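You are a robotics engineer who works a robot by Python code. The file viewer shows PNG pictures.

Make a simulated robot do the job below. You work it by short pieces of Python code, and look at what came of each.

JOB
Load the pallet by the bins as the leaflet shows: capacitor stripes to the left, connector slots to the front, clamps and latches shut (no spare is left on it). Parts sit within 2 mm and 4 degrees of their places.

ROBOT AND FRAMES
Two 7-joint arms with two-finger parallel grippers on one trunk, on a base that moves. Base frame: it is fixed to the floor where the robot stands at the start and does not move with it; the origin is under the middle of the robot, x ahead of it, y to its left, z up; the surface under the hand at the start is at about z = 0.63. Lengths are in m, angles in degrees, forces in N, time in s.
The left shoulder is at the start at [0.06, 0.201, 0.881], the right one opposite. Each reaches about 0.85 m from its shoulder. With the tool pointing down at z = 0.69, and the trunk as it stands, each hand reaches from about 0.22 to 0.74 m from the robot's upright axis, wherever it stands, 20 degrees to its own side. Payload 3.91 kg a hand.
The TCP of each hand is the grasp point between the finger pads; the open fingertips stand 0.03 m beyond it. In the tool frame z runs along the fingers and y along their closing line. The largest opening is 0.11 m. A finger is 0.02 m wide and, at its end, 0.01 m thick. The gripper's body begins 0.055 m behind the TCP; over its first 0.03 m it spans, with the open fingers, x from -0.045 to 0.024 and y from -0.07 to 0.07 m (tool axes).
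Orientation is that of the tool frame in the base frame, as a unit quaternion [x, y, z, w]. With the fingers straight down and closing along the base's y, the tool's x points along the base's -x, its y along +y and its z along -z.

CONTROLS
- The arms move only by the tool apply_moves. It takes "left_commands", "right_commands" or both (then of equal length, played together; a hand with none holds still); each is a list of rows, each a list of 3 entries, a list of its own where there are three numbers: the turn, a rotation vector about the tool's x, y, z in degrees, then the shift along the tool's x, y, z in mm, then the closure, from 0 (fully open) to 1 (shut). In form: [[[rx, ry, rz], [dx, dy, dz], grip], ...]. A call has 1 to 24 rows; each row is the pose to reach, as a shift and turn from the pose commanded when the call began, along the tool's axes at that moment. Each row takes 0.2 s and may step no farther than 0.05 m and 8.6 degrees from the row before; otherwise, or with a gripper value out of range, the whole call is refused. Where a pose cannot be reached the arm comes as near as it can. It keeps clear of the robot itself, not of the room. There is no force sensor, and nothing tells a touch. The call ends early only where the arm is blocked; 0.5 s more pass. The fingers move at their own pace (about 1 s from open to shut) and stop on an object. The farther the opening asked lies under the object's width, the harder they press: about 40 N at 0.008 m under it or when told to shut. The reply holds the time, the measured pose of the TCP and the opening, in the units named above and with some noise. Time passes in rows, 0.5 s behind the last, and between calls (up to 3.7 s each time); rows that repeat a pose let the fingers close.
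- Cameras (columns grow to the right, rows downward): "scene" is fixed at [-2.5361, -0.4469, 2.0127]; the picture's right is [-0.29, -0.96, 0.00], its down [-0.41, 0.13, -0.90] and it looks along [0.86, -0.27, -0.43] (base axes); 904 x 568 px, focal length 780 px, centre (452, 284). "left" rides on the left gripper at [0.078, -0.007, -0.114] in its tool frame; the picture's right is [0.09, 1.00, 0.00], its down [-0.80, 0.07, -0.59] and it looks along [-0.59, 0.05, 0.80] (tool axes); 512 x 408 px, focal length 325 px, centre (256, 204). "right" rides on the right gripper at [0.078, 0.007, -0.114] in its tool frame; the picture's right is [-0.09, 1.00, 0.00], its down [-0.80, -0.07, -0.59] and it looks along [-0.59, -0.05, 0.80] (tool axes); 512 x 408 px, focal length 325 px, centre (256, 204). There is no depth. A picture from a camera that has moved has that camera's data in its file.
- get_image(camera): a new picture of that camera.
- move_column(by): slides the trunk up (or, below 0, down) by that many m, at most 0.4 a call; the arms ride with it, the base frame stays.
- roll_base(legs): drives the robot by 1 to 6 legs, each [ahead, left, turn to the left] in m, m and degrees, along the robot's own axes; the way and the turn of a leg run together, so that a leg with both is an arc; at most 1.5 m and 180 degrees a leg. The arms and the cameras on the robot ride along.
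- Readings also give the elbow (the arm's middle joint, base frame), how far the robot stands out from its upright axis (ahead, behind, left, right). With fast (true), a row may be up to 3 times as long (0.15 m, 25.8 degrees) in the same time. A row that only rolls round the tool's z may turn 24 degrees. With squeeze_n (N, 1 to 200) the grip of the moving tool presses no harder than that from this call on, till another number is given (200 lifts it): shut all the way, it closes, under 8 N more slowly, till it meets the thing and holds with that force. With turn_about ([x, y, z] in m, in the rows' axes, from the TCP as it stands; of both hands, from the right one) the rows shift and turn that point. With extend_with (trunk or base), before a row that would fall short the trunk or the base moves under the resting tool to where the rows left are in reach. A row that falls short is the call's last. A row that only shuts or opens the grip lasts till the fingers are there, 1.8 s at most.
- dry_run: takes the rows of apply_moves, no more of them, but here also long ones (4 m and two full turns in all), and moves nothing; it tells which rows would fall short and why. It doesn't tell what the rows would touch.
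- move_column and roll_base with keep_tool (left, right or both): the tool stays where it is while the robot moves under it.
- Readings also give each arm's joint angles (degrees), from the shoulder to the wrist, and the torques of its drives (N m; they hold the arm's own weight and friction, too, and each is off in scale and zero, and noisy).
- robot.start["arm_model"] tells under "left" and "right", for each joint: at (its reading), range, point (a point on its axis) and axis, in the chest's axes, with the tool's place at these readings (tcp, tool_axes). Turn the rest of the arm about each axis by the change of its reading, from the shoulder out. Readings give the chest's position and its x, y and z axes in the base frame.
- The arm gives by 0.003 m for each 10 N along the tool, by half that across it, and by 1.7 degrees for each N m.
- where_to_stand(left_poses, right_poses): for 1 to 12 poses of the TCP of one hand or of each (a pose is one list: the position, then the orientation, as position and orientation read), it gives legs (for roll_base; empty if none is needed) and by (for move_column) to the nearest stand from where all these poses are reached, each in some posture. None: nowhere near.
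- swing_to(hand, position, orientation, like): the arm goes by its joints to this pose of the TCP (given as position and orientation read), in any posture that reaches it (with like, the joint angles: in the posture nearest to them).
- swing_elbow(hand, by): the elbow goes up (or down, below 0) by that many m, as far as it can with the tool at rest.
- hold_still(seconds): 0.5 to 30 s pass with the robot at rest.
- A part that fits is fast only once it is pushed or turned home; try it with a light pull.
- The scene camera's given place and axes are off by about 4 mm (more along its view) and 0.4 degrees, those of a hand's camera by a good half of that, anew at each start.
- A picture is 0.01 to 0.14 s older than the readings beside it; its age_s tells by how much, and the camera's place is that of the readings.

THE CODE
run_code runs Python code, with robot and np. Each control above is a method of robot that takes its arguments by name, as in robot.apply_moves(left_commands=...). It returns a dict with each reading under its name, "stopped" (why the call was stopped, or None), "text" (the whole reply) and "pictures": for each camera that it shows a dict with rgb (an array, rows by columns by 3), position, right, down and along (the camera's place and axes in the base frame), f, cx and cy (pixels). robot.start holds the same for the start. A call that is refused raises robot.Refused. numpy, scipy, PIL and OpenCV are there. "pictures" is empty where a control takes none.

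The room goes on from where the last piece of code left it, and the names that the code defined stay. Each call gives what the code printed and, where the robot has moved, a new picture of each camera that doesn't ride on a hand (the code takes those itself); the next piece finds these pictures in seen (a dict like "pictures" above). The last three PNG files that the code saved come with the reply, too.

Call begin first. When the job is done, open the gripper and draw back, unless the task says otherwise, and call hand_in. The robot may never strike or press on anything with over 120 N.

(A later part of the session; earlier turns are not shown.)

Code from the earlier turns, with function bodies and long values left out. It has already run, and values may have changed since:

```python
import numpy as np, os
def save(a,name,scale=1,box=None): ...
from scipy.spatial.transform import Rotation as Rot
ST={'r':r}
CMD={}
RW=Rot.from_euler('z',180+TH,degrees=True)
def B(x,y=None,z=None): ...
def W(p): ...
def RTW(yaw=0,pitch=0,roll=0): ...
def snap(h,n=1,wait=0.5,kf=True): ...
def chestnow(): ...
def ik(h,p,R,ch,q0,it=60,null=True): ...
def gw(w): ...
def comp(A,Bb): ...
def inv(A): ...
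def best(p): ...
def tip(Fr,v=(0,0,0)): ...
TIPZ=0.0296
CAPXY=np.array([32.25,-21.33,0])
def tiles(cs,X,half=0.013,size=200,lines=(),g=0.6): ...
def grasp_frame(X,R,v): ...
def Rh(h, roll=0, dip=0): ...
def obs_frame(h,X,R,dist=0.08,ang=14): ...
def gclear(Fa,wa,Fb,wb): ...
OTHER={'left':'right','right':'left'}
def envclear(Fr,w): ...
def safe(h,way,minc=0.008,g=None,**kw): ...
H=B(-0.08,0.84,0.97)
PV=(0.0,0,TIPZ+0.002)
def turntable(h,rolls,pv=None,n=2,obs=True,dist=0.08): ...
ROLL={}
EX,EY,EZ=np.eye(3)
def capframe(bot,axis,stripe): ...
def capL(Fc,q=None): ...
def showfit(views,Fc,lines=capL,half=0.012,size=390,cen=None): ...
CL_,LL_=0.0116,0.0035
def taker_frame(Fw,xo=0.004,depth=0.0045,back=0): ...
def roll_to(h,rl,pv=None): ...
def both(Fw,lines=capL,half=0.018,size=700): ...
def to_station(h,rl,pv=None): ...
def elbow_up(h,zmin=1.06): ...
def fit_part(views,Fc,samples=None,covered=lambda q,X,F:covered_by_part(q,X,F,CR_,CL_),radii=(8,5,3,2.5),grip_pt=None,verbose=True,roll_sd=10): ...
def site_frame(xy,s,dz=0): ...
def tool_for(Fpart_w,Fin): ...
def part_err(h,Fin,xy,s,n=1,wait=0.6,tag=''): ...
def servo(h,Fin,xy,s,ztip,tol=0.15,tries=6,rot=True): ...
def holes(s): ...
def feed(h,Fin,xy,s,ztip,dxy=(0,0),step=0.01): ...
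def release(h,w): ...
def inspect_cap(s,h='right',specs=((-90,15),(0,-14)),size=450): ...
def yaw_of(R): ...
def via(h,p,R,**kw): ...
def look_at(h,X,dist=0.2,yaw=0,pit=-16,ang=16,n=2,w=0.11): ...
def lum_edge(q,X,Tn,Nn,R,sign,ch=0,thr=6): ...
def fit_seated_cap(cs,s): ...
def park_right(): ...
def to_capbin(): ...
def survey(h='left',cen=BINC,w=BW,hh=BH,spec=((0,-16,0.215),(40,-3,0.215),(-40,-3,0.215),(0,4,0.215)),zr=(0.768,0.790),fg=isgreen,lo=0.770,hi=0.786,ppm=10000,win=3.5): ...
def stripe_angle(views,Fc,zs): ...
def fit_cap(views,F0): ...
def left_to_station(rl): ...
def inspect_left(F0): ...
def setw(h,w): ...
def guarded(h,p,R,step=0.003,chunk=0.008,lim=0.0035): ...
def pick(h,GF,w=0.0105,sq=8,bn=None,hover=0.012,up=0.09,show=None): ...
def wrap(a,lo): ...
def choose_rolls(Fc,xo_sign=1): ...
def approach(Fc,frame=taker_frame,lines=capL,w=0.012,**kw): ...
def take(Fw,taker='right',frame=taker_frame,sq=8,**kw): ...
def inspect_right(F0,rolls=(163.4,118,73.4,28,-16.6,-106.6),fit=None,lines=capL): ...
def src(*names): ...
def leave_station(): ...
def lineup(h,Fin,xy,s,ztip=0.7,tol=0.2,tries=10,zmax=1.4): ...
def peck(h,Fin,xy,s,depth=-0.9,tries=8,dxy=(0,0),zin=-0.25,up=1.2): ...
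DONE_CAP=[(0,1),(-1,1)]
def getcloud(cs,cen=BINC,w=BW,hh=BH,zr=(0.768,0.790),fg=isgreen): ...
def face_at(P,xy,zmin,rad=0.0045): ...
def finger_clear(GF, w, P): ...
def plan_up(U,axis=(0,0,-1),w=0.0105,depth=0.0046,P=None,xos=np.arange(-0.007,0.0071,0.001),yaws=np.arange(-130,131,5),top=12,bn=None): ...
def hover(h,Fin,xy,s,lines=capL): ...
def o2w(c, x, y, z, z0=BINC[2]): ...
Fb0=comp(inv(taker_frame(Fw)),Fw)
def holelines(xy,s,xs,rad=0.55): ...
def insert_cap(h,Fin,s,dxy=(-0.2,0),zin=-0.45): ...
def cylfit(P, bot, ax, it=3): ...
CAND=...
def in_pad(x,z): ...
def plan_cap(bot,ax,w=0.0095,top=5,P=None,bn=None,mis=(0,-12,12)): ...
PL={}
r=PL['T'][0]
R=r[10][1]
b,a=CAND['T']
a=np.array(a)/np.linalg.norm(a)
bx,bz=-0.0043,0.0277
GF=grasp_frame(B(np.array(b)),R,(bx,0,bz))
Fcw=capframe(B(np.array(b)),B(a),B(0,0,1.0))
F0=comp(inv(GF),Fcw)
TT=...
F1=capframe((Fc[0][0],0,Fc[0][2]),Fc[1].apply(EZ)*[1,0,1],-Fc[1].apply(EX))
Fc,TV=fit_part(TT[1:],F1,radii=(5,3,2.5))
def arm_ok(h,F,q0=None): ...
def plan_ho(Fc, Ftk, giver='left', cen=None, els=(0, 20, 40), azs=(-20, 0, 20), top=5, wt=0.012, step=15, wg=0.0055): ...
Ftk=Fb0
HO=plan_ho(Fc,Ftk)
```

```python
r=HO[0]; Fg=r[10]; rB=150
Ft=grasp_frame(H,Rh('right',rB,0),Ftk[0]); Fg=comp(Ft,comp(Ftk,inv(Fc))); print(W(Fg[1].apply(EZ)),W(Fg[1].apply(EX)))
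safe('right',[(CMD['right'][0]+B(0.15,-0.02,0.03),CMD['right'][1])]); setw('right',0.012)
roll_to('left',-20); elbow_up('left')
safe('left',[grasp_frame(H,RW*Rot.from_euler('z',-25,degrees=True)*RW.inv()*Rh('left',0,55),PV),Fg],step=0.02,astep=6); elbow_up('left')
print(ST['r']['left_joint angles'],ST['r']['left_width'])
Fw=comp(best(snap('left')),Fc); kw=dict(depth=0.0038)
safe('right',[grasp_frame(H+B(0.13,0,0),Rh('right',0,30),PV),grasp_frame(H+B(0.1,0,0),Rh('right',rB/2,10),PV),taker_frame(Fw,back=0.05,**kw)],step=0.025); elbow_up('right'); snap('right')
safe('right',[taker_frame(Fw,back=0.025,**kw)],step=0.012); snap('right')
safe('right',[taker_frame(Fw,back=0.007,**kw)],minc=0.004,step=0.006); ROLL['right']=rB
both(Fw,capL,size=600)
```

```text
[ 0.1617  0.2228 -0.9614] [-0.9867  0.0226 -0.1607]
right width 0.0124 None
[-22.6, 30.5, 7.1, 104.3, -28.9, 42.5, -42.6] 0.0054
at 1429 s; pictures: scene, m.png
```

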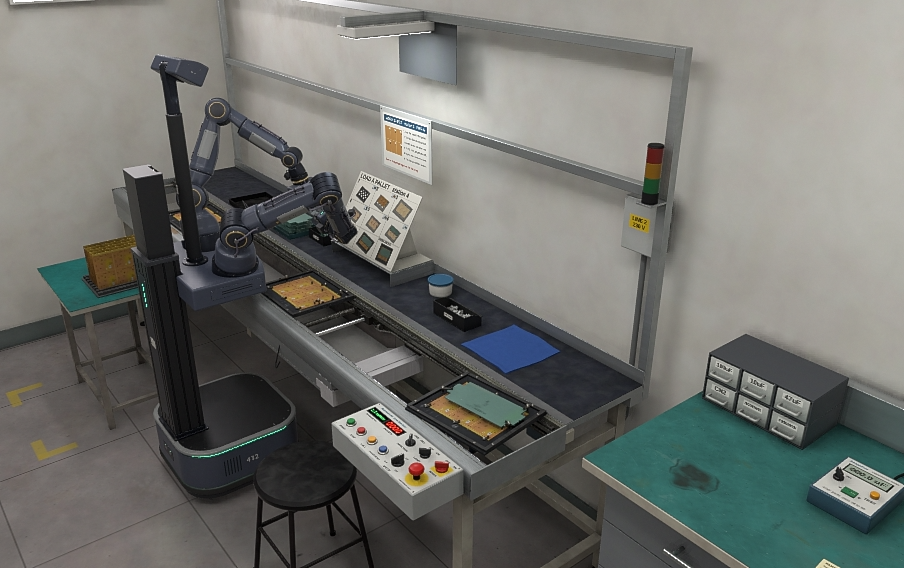

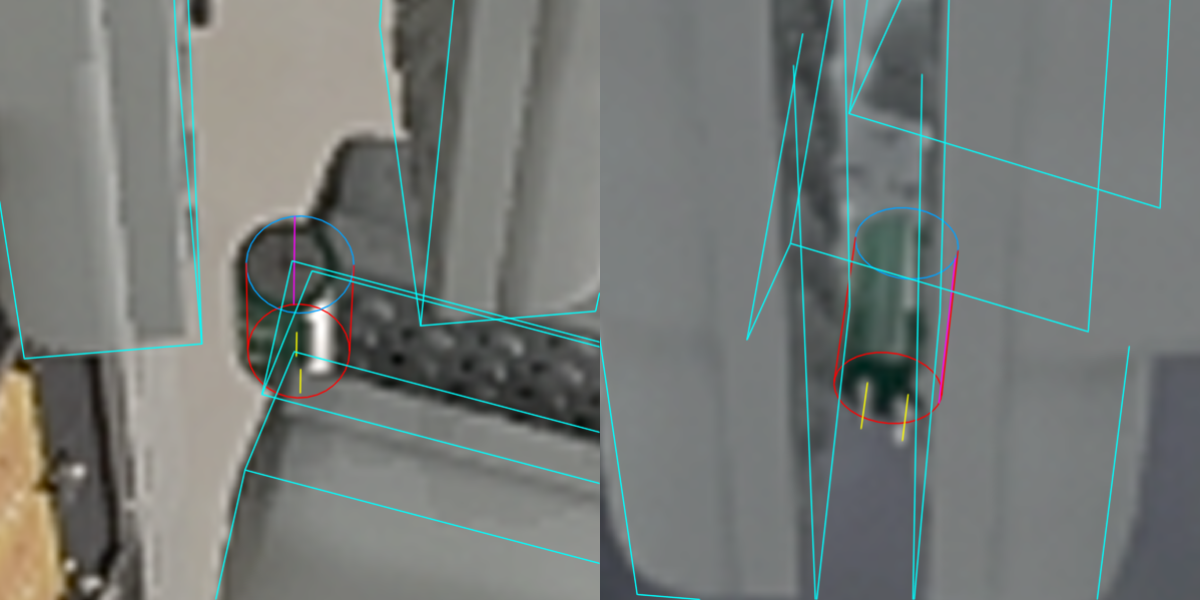

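```python
Fw=(Fw[0]+CMD['right'][1].apply([0,0.0009,0]),Fw[1])
safe('right',[taker_frame(Fw,back=0.004,**kw)],minc=0.003,step=0.003)
Fb0=comp(inv(taker_frame(Fw,**kw)),Fw)
take(Fw,**kw)
def to_observer2(o):
    Fo=obs_frame(o,H,RTW(0,1),0.08,16); s=1 if o=='right' else -1
    safe(o,[(Fo[0]+B(0.12*s,-0.02,0.03),Fo[1]),Fo],g=gw(0.014),step=0.03)
def inspect_right2(F0,rolls=(163.4,118,73.4,28,-16.6,-106.6),fit=None,lines=capL):
    p=CMD['left']; safe('left',[(p[0]+B(-0.08,0,0.0),p[1])])
    to_station('right',ROLL['right']); elbow_up('right'); to_observer2('left'); TT=[]
    for rl in rolls: TT+=turntable('right',[rl],obs=False); elbow_up('right',1.0)
    return TT
TTb=inspect_right2(Fb0)
Fb,TV=fit_part(TTb,Fb0); save(showfit(TV,Fb,capL,cen=np.array([Fb[0][0]/2,0,0.033]),size=260),'m2.png')
```

```text
right width 0.005 None
left width 0.0124 None
giver open 0.0124
left width 0.0143 None
held 0.0053
right elbow [0.3595 0.6766 1.1406] None
{'fs': (32, 0.18), 'ft': (31, 0.16), 'ld': (60, 0.06), 'st': (24, 0.05), 'cb': (32, 0.19), 'fi': (48, 0.19), 'ct': (2, 0.74), 'cs': (158, 0.31)} bias [ 2.14  0.11 -0.37 -0.88] shift [[-0.51, -0.29], [-1.13, -0.52], [-1.39, -0.36], [-1.53, -0.01], [-1.56, -0.46], [-0.78, -0.43]]
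origin [ 3.89 -0.03 37.68] axis [ 0.0112  0.0104 -0.9999] x [ 1.    -0.015  0.011] lead tips [ 3.85 -0.07 41.18]
at 1461 s; pictures: scene, m2.png
```

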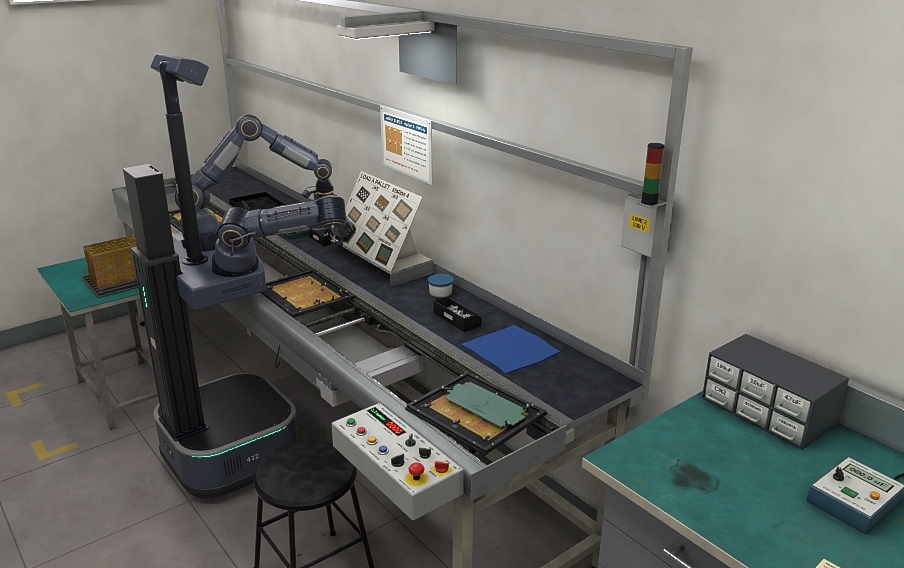

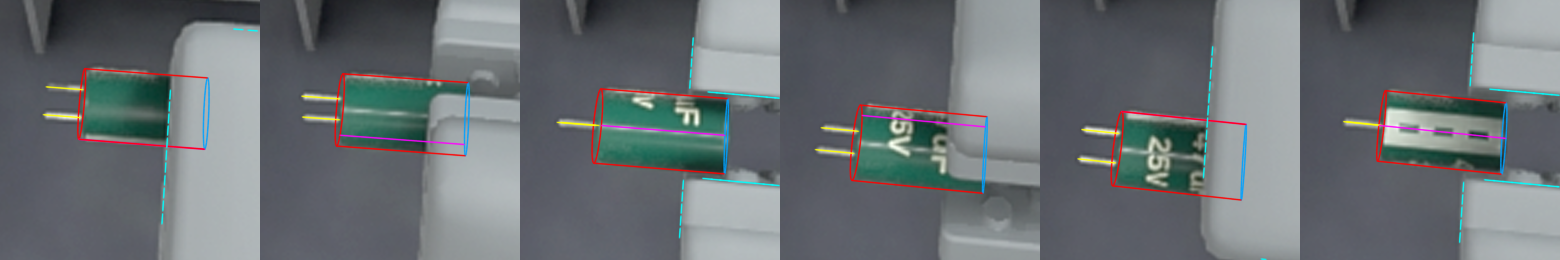

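```python
leave_station(); S=(0,0); c=hover('right',Fb,CAPXY,S)
import shutil; shutil.copy('m.png','m2.png')
ok,e=insert_cap('right',Fb,S,(-0.15,0))
```

```text
base [-0.0028  0.2628 -0.1   ] None
 tips [ 2.12 -0.71 20.39] rot [-0.2  -0.18 -0.06] n 66 w 0.0053
  servo tips [ 2.25 -0.72 20.4 ] rot [-0.2  -0.18 -0.06] n 66 w 0.0053
  servo tips [-0.05  0.7   2.72] rot [ 0.08  0.15 -0.07] n 59 w 0.0053
  servo end tips [-0.25  0.3   2.1 ] rot [ 0.1   0.16 -0.07] n 60 w 0.0053
  up   tips [0.35 0.47 0.58] rot [ 0.08  0.13 -0.07] n 59 w 0.0053
  peck tips [ 0.26 -0.   -1.22] rot [ 0.13  0.12 -0.08] n 57 w 0.0053
feed -2.2 tips [ 0.12 -0.3  -2.3 ] rot [ 0.12  0.12 -0.08] n 56 w 0.0053
     torques [-6.89, -13.99, 0.58, -2.53, -0.05, -0.06, -0.09]
feed -3.3 tips [ 0.   -0.32 -3.11] rot [ 0.12  0.16 -0.07] n 57 w 0.0053
     torques [-6.88, -13.99, 0.51, -2.44, -0.03, -0.04, -0.08]
feed -4.3 tips [ 0.25 -0.21 -3.71] rot [ 0.08  0.12 -0.06] n 53 w 0.0053
     torques [-6.39, -13.3, 0.19, -2.69, -0.11, -0.11, -0.09]
True
at 1488 s; pictures: scene, m2.png, m.png
```

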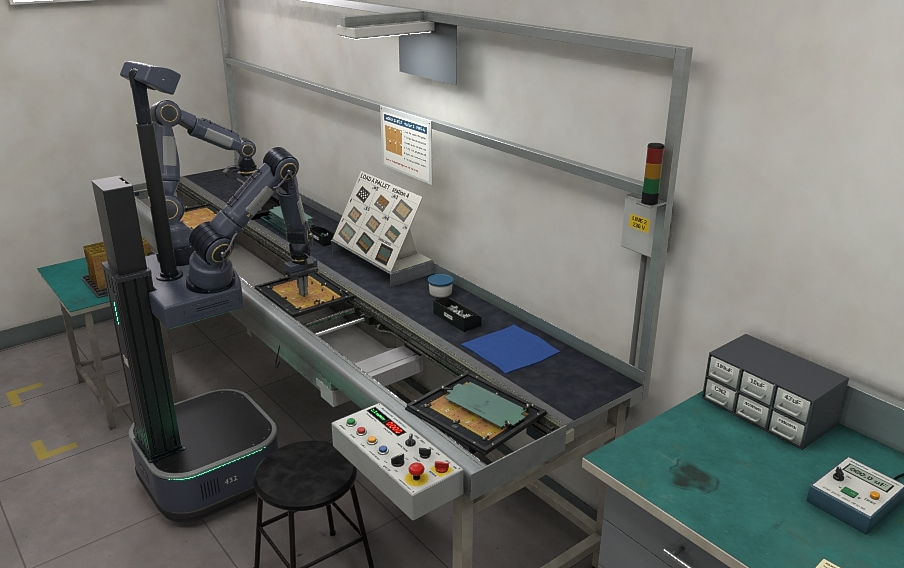

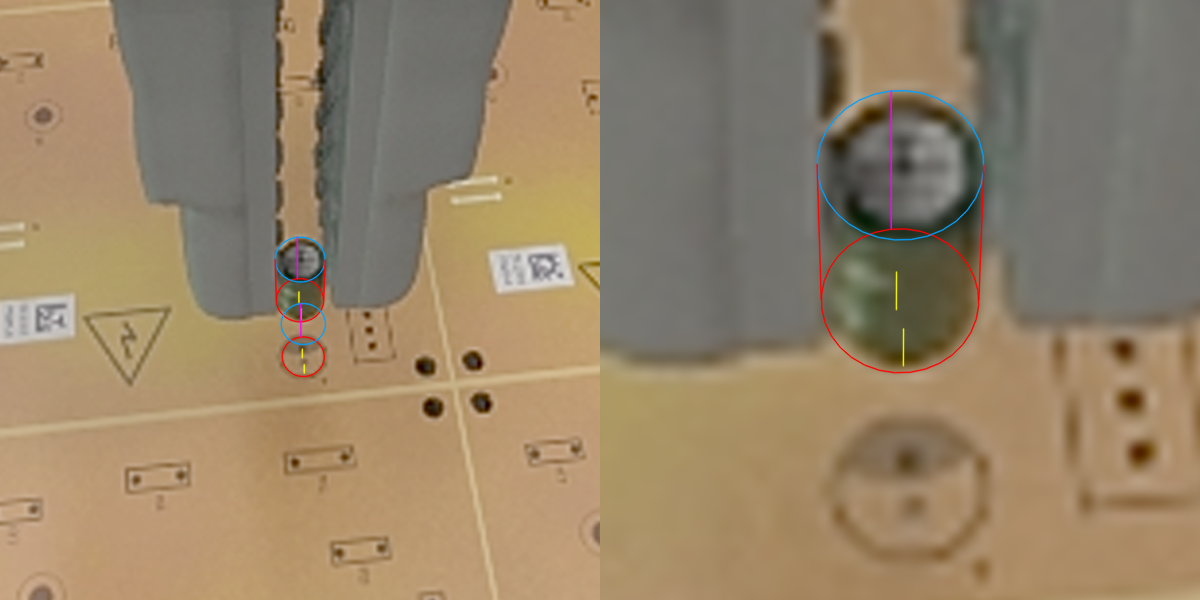

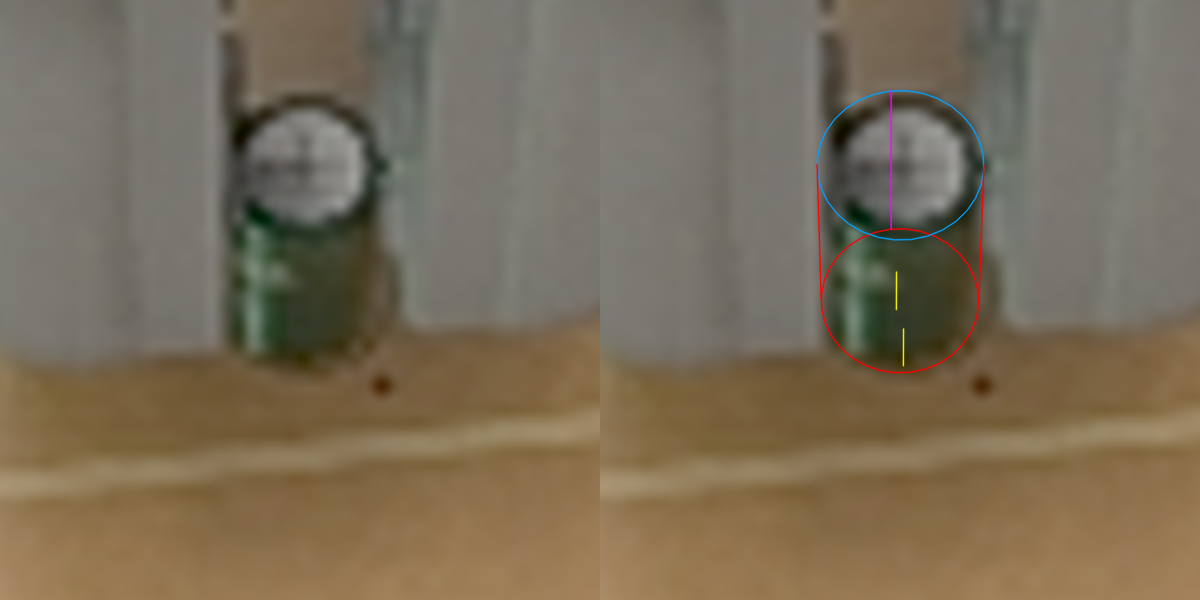

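```python
release('right',0.012); setw('right',0.11)
a,cs=inspect_cap(S); save(a,'m2.png'); F=fit_seated_cap(cs,S); DONE_CAP.append(S)
park_right(); to_capbin(); SV=survey(); CLD=getcloud(SV)
```

```text
right width 0.0123 None
right width 0.11 None
cap (0, 0) offset [-0.3  -0.03  0.14] rot [ 0.1 -0.2  1.3] n [26 30 40] res 0.35
base [-0.0637  0.3809 -0.1   ] None
tracks 213 res 0.2631722858543526 -> 0.13627243387546883 [[-0.1, 0.3, -0.1], [-0.1, -0.3, 0.3], [0.1, 0.0, -0.2], [0.1, -0.0, 0.1]]
at 1524 s; pictures: scene, m2.png, m.png
```

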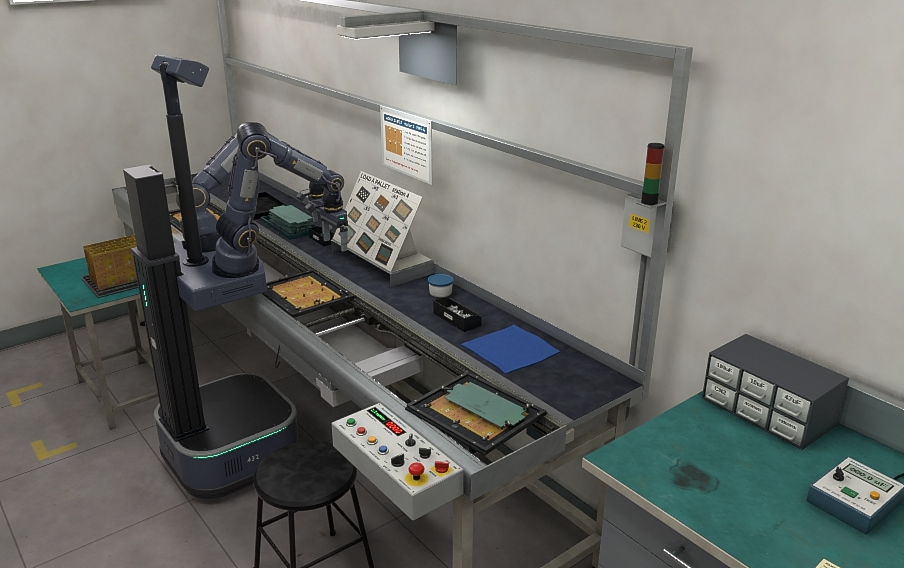

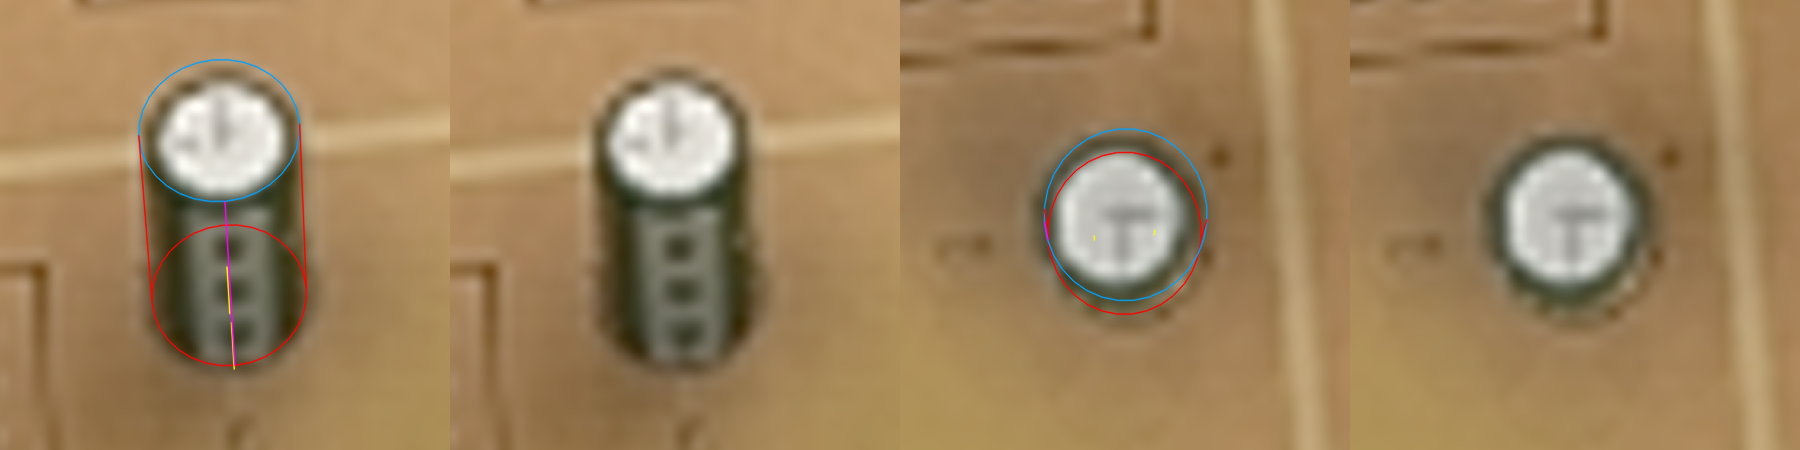

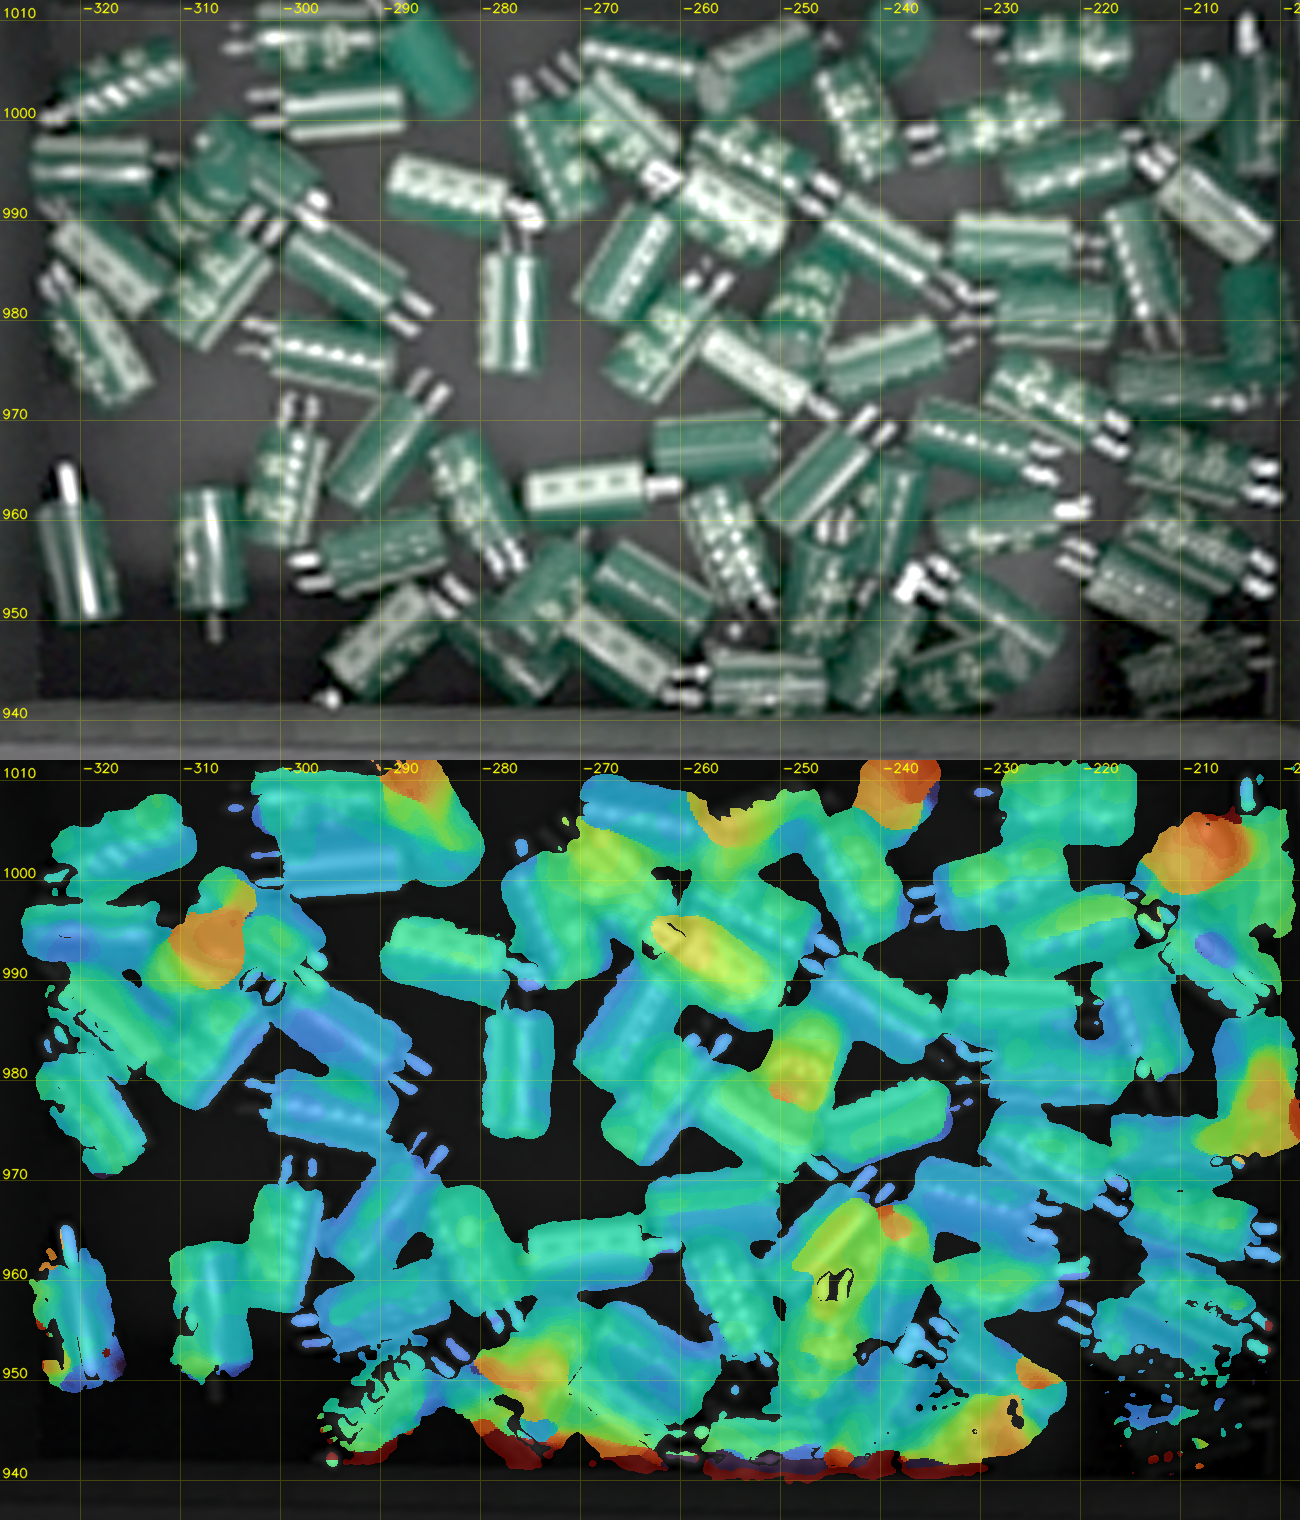

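```python
CAND={'U1':((-0.3046,0.9935,0.7810),(-0.41,-0.35,-0.84)),'M':((-0.2455,0.9582,0.7775),(-0.12,-0.92,-0.37)),'L':((-0.2602,0.9920,0.7785),(0.82,-0.5,-0.28))}
o=[]
for k,(b,a) in CAND.items():
    a=np.array(a)/np.linalg.norm(a); mid=B(np.array(b)+a*CL_/2)
    o.append(np.hstack([tiles([q],mid,0.011,380,capL(capframe(B(b),B(a),(1,0,0)),q)[:2]) for q in SV]))
save(np.vstack(o),'m.png')
for k,(b,a) in CAND.items(): print(k); PL[k]=plan_cap(b,a,mis=(0,-12,12,-24,24,-36,36,-45,45) if k=='U1' else (0,-10,10,-20,20))
```

```text
U1
M
  score 9.5 mis 0 yaw -7 tilt -10 bx 4.0 bz 28.0 contact 4.4 free 5.9 wall 1.7 clear -1.0
  score 9.4 mis 0 yaw -7 tilt -10 bx 5.0 bz 28.0 contact 3.6 free 6.9 wall 2.7 clear -0.9
  score 9.3 mis 0 yaw -7 tilt -10 bx 5.0 bz 27.5 contact 4.0 free 6.8 wall 2.8 clear -1.2
  score 9.3 mis 0 yaw -7 tilt -10 bx 5.0 bz 27.0 contact 4.4 free 6.7 wall 2.9 clear -1.6
  score 8.9 mis 0 yaw -7 tilt -10 bx 4.0 bz 27.5 contact 4.8 free 5.8 wall 1.8 clear -1.3
L
at 1524 s; pictures: m.png
```

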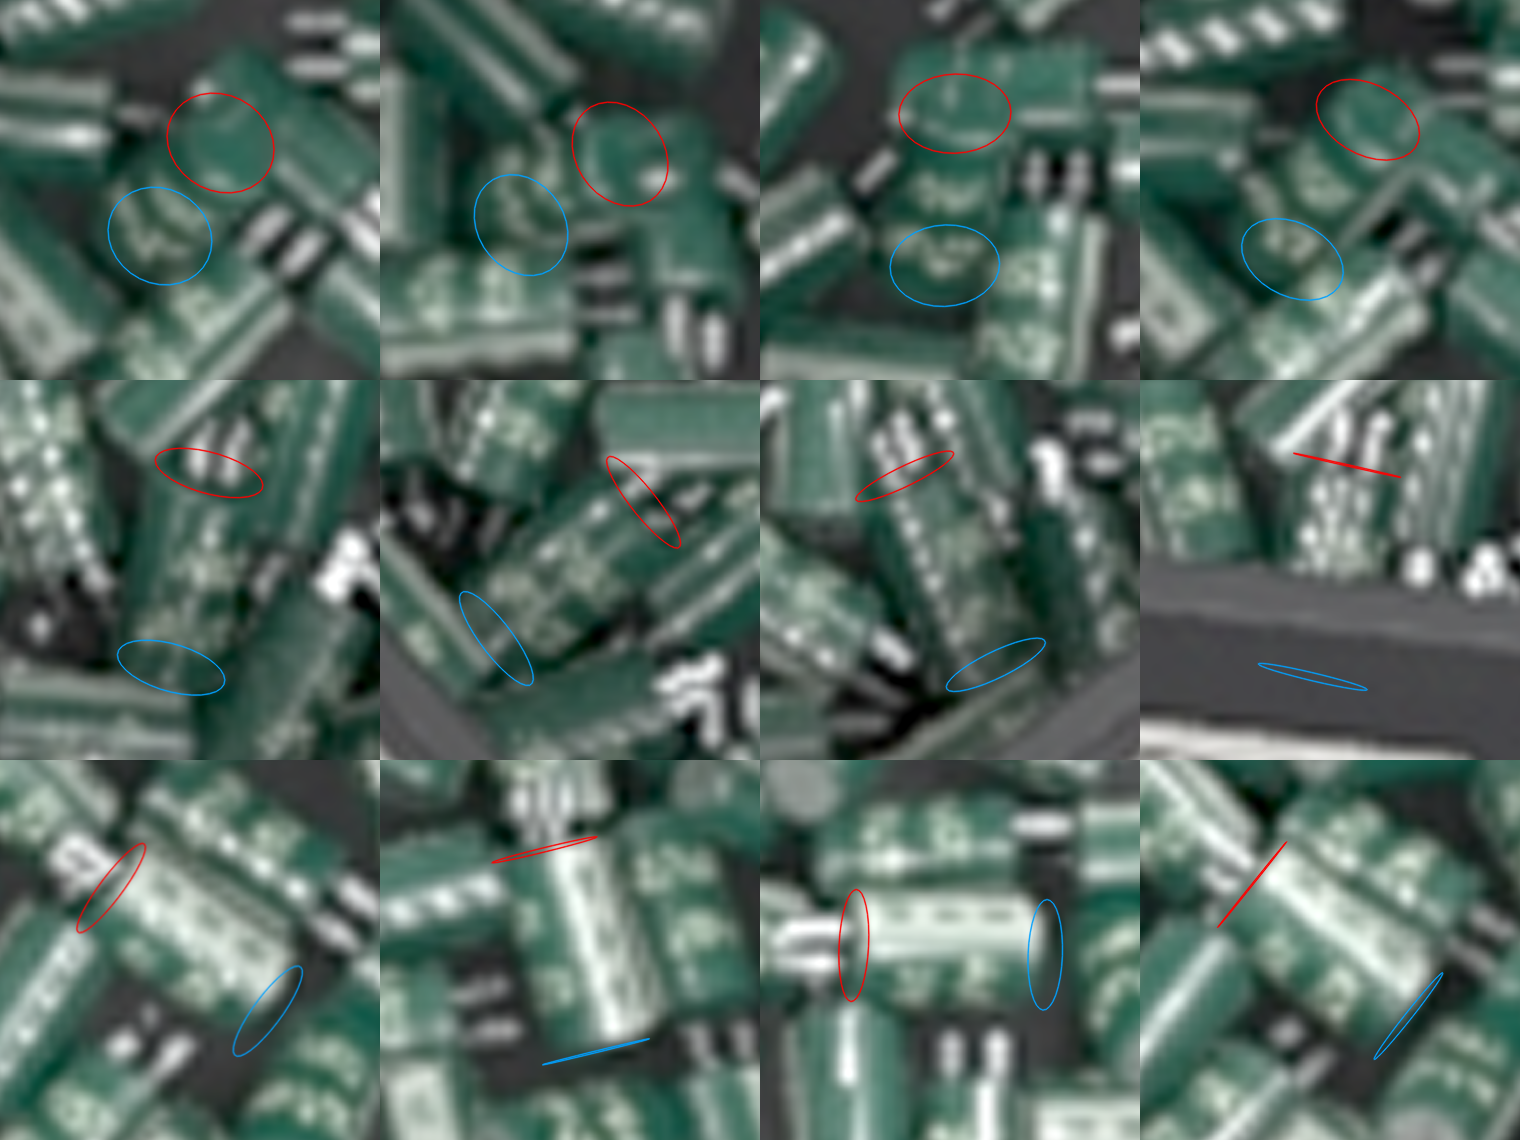

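```python
b,a=np.array((-0.2471,0.9840,0.7738)),np.array((-0.22,-0.72,0.65)); a/=np.linalg.norm(a)
mid=B(b+a*CL_/2); Fcw=capframe(B(b),B(a),B(0,0,1.0))
save(np.hstack([tiles([q],mid,0.011,380,capL(Fcw,q)[:2]) for q in SV]),'m.png')
hd=b+a*CL_; print(hd)
PL['TT']=plan_cap(hd,-a,mis=(0,-8,8),top=8)
```

```text
[-0.2497  0.9756  0.7814]
  score 12.5 mis 8 yaw -9 tilt 20 bx -4.0 bz 27.5 contact 4.4 free 6.0 wall 13.1 clear 1.2
  score 12.3 mis 0 yaw -17 tilt 20 bx -4.0 bz 27.5 contact 4.4 free 6.0 wall 10.9 clear 0.6
  score 12.2 mis 0 yaw -17 tilt 20 bx -4.0 bz 28.0 contact 3.6 free 6.1 wall 12.4 clear 1.1
  score 11.9 mis 0 yaw -17 tilt 20 bx -5.0 bz 28.0 contact 3.2 free 7.1 wall 13.3 clear 1.1
  score 11.9 mis 8 yaw -9 tilt 20 bx -5.0 bz 27.5 contact 3.6 free 6.9 wall 14.0 clear 1.2
  score 11.9 mis 8 yaw -9 tilt 20 bx -4.0 bz 27.0 contact 4.8 free 5.8 wall 13.2 clear 0.7
  score 11.8 mis 8 yaw -9 tilt 20 bx -4.0 bz 28.0 contact 3.6 free 6.2 wall 14.6 clear 1.7
  score 11.8 mis 8 yaw -9 tilt 20 bx -5.0 bz 27.0 contact 4.0 free 6.7 wall 14.2 clear 0.7
at 1524 s; pictures: m.png
```

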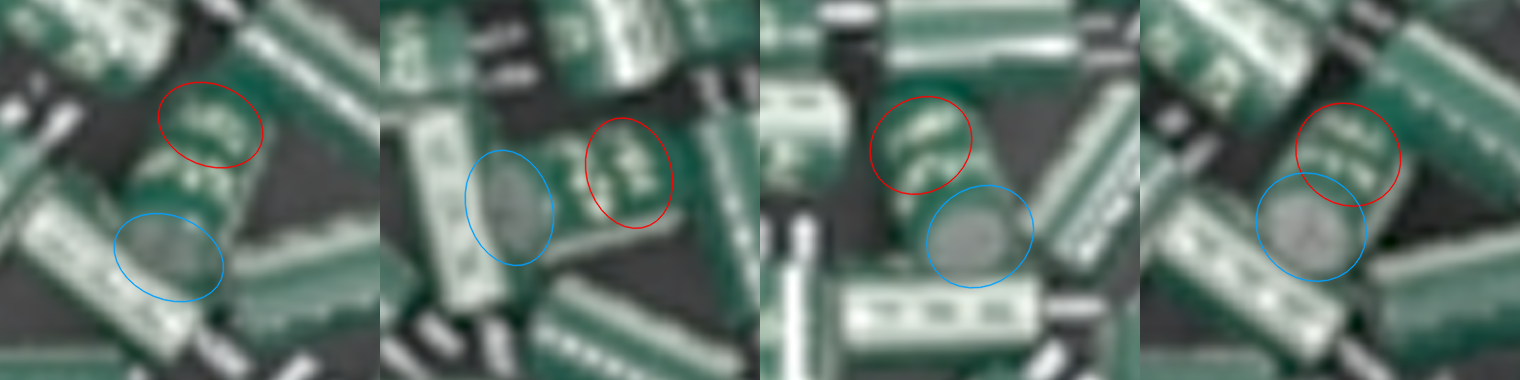

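```python
hd=np.array((-0.2500,0.9758,0.7809)); a=hd-b; a/=np.linalg.norm(a); b=hd-a*CL_; Fcw=capframe(B(b),B(a),B(0,0,1.0))
res=plan_cap(hd,-a,mis=(0,4),top=4)
for r in [r for r in res if r[5]<0.0271][:5]: print('  score %.1f mis %d yaw %d tilt %d bx %.1f bz %.1f contact %.1f free %.1f wall %.1f clear %.1f'%(r[0]*1e3,*r[1:4],*(np.array(r[4:10])*1e3)))
r=[r for r in res if r[5]<0.0271][0]
GF=r[10]; F0=comp(inv(GF),Fcw); print(F0[0],F0[1].apply(EZ),W(tip(GF)))
pick('left',GF,w=0.0098,show=capL(Fcw)[:2])
```

```text
score 11.6 mis 4 yaw -15 tilt 20 bx -4.0 bz 28.0 contact 3.6 free 6.1 wall 10.9 clear 0.7
  score 11.4 mis 4 yaw -15 tilt 20 bx -4.0 bz 27.5 contact 4.4 free 5.9 wall 11.1 clear 0.2
  score 11.3 mis 0 yaw -19 tilt 20 bx -4.0 bz 28.0 contact 3.6 free 6.1 wall 10.0 clear 0.4
  score 11.3 mis 4 yaw -15 tilt 20 bx -5.0 bz 28.0 contact 3.2 free 7.0 wall 11.8 clear 0.7
  score 10.6 mis 4 yaw -15 tilt 20 bx -4.0 bz 27.0 contact 4.8 free 5.8 wall 11.3 clear -0.3
  score 10.6 mis 4 yaw -15 tilt 20 bx -5.0 bz 27.0 contact 4.0 free 6.7 wall 12.2 clear -0.3
  score 10.4 mis 0 yaw -19 tilt 20 bx -4.0 bz 27.0 contact 4.8 free 5.8 wall 10.3 clear -0.6
  score 10.3 mis 0 yaw -19 tilt 20 bx -5.0 bz 27.0 contact 4.0 free 6.7 wall 11.2 clear -0.6
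  score 10.2 mis 4 yaw -15 tilt 20 bx -5.0 bz 26.5 contact 4.4 free 6.5 wall 12.3 clear -0.8
[-0.0149 -0.0005  0.0308] [ 0.9425  0.054  -0.3299] [-0.2511  0.9713  0.7798]
reach True [ -5.  78. -13.  40. -11.  83.  -8.] wall 11.2
left width 0.0099 None
at depth err [ 0.3  1.5 -0.9  0.  -0.2  0.3] [-7.17, -19.65, 0.39, -4.61, 0.0, 0.38, -0.04]
left width 0.0058 None
lifted width 0.0058
at 1541 s; pictures: scene, m.png
```

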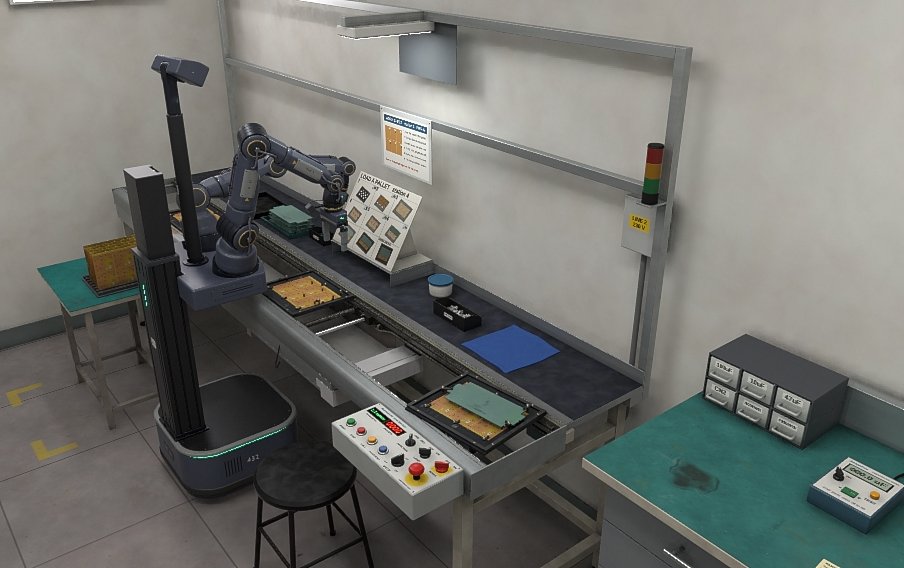

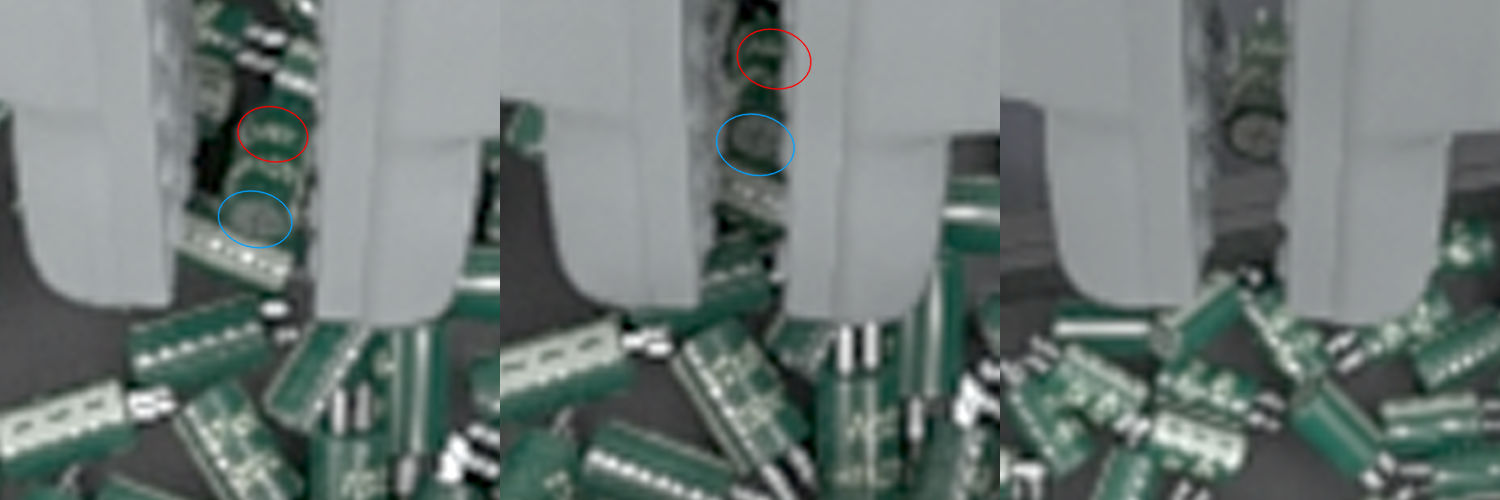

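```python
left_to_station(0); TT=turntable('left',[106.6,16.6,-73.4,-163.4],obs=False); elbow_up('left')
try:
    Fc,TV=fit_cap(TT,F0)
except Exception as ex:
    import traceback; traceback.print_exc(); Fc,TV=F0,TT
save(showfit(TV,Fc,cen=np.array([-0.008,0,0.029]),half=0.014),'m2.png')
```

```text
stripe score 0.9 0.43
{'fs': (32, 0.15), 'ft': (39, 0.19), 'ld': (6, 2.19), 'st': (17, 0.36), 'cb': (7, 1.02), 'fi': (48, 0.16), 'ct': (1, 0.21), 'cs': (90, 0.29)} bias [ 1.57 -0.62 -0.31  0.04] shift [[-0.16, -0.09], [0.45, 0.22], [-0.21, -0.31], [-0.08, -0.17]]
origin [-21.14  -0.03  32.57] axis [ 0.9504 -0.0139 -0.3106] x [-0.079  0.955 -0.285] lead tips [-24.47   0.01  33.66]
at 1568 s; pictures: scene, m2.png
```

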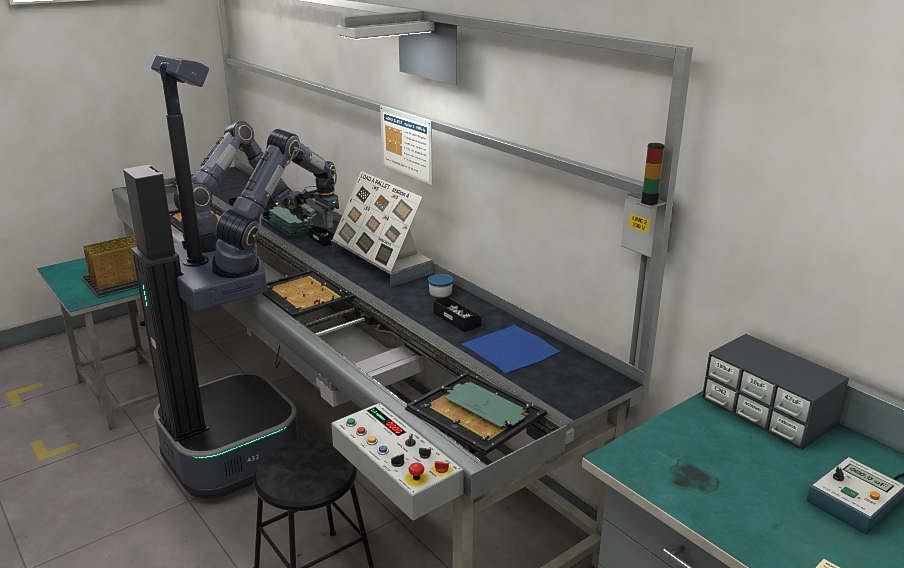

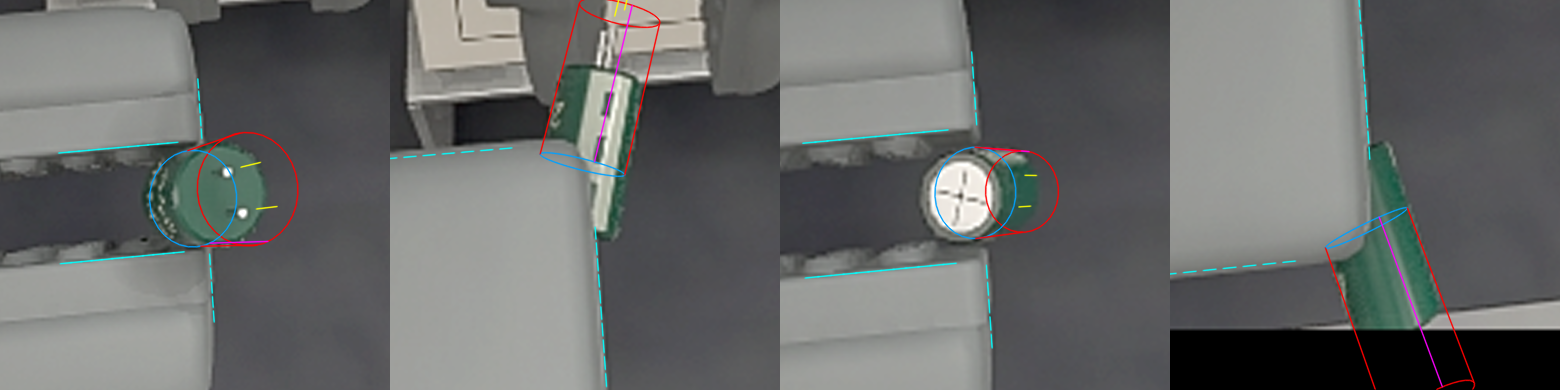

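```python
F1=(Fc[0]+Fc[1].apply(EZ)*0.0050,Fc[1])
Fc,TV=fit_part(TT,F1,radii=(3.5,2.5,2.5))
save(showfit(TV,Fc,cen=np.array([-0.008,0,0.029]),half=0.014),'m2.png')
def lead_grip(phi,xo=0.0,depth=0.0042):  # part frame in a hand that holds the lead end
    return np.array([xo,0,TIPZ-depth]),Rot.from_euler('z',phi,degrees=True)
for phi in (0,90,180,270):
    print(phi); HO=plan_ho(Fc,lead_grip(phi),els=(0,),azs=(0,),top=2)
```

```text
{'fs': (32, 0.14), 'ft': (36, 0.28), 'ld': (15, 0.16), 'st': (17, 0.06), 'fi': (48, 0.15), 'cb': (9, 0.38), 'ct': (1, 2.87), 'cs': (63, 0.24)} bias [ 1.57 -0.29 -0.42  0.04] shift [[-0.18, -0.08], [0.5, 0.21], [-0.29, -0.3], [-0.07, -0.17]]
origin [-16.97  -0.18  30.93] axis [ 0.9682  0.0098 -0.2501] x [-0.085  0.953 -0.292] lead tips [-20.36  -0.22  31.81]
0
hand gap 3.3 2.6
score 41.4 el 0 az 0 roll 140 margins 50 23 elbows 1.20 1.35 env 0.107 giver z [ 0.25  0.37 -0.9 ] x [-0.97  0.09 -0.24] [ 23.  56.  23. 102.  62.  60.  82.] [ -8.  26.  20. 115. 133. -31. 149.]
score 40.5 el 0 az 0 roll 125 margins 50 23 elbows 1.19 1.39 env 0.109 giver z [ 0.25  0.59 -0.77] x [-0.97  0.14 -0.2 ] [ 26.  57.  25. 102.  59.  59.  68.] [-62.  30. -41. 126. 141.   0. 148.]
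90
hand gap 2.6 2.6
score 41.4 el 0 az 0 roll 50 margins 50 23 elbows 1.17 1.35 env 0.107 giver z [ 0.25  0.37 -0.9 ] x [-0.97  0.09 -0.24] [ 32.  61.  35. 102.  51.  53.  -2.] [ -8.  26.  20. 115. 133. -31. 149.]
score 40.5 el 0 az 0 roll 35 margins 50 23 elbows 1.16 1.39 env 0.118 giver z [ 0.25  0.59 -0.77] x [-0.97  0.14 -0.2 ] [ 34.  61.  37. 102.  49.  51. -16.] [-62.  30. -41. 126. 141.   0. 148.]
180
hand gap 3.3 2.6
score 41.4 el 0 az 0 roll -40 margins 44 23 elbows 1.07 1.35 env 0.099 giver z [ 0.25  0.37 -0.9 ] x [-0.97  0.09 -0.24] [ 46.  74.  58. 102.  20.  41. -69.] [ -8.  26.  20. 115. 133. -31. 149.]
score 39.5 el 0 az 0 roll -55 margins 39 23 elbows 1.04 1.39 env 0.105 giver z [ 0.25  0.59 -0.77] x [-0.97  0.14 -0.2 ] [ 49.  79.  63. 102.  10.  39. -76.] [-62.  30. -41. 126. 141.   0. 148.]
270
hand gap 2.6 2.6
score 21.4 el 0 az 0 roll 155 margins 50 15 elbows 1.21 0.93 env 0.089 giver z [0.25 0.96 0.13] x [-0.97  0.25  0.02] [ 21.  56.  20. 102.  64.  62.  96.] [ 43. 100.  51. 137. 141.  88.  -3.]
at 1568 s; pictures: m2.png
```

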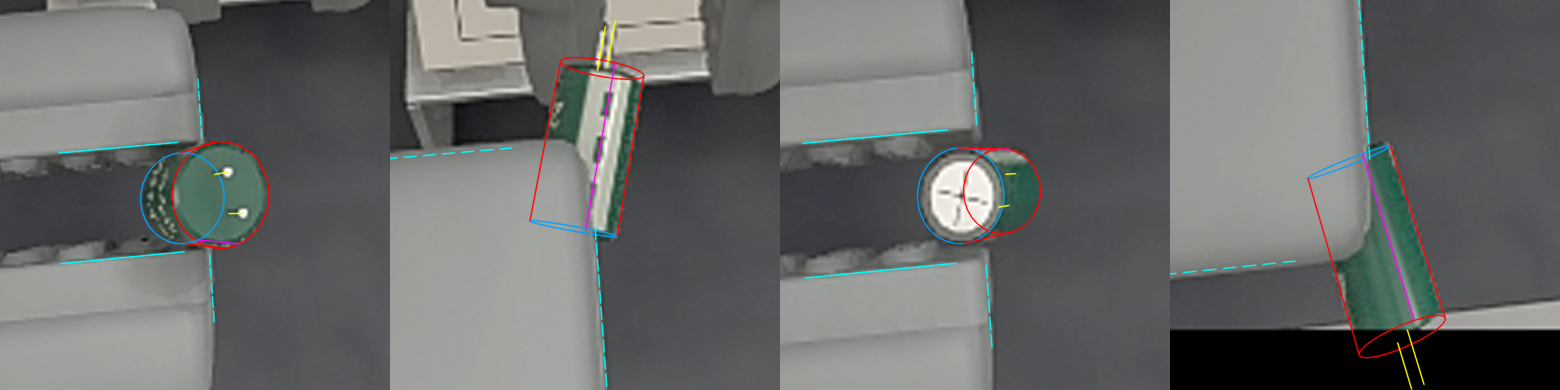

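```python
def frame_fn(Ftk):
    def f(Fw,back=0):
        F=comp(Fw,inv(Ftk)); return F[0]-F[1].apply(EZ)*back,F[1]
    return f
Ftk=lead_grip(90,0.002,0.0047); fr=frame_fn(Ftk); rB=60
Ft=grasp_frame(H,Rh('right',rB,0),Ftk[0]); Fg=comp(Ft,comp(Ftk,inv(Fc))); print(W(Fg[1].apply(EZ)),W(Fg[1].apply(EX)))
safe('right',[(CMD['right'][0]+B(0.15,-0.02,0.03),CMD['right'][1])]); setw('right',0.012)
roll_to('left',-20); elbow_up('left')
safe('left',[grasp_frame(H,RW*Rot.from_euler('z',-25,degrees=True)*RW.inv()*Rh('left',0,55),PV),Fg],step=0.02,astep=6); elbow_up('left')
Fw=comp(best(snap('left')),Fc)
safe('right',[grasp_frame(H+B(0.13,0,0),Rh('right',0,30),PV),grasp_frame(H+B(0.1,0,0),Rh('right',rB/2,10),PV),fr(Fw,back=0.05)],step=0.025); elbow_up('right'); snap('right')
safe('right',[fr(Fw,back=0.025)],step=0.012); snap('right')
safe('right',[fr(Fw,back=0.010)],minc=0.004,step=0.006); ROLL['right']=rB
both(Fw,capL,size=600)
```

```text
[ 0.2501  0.2083 -0.9455] [-0.9682  0.0439 -0.2464]
right width 0.0168 None
at 1591 s; pictures: scene, m.png
```

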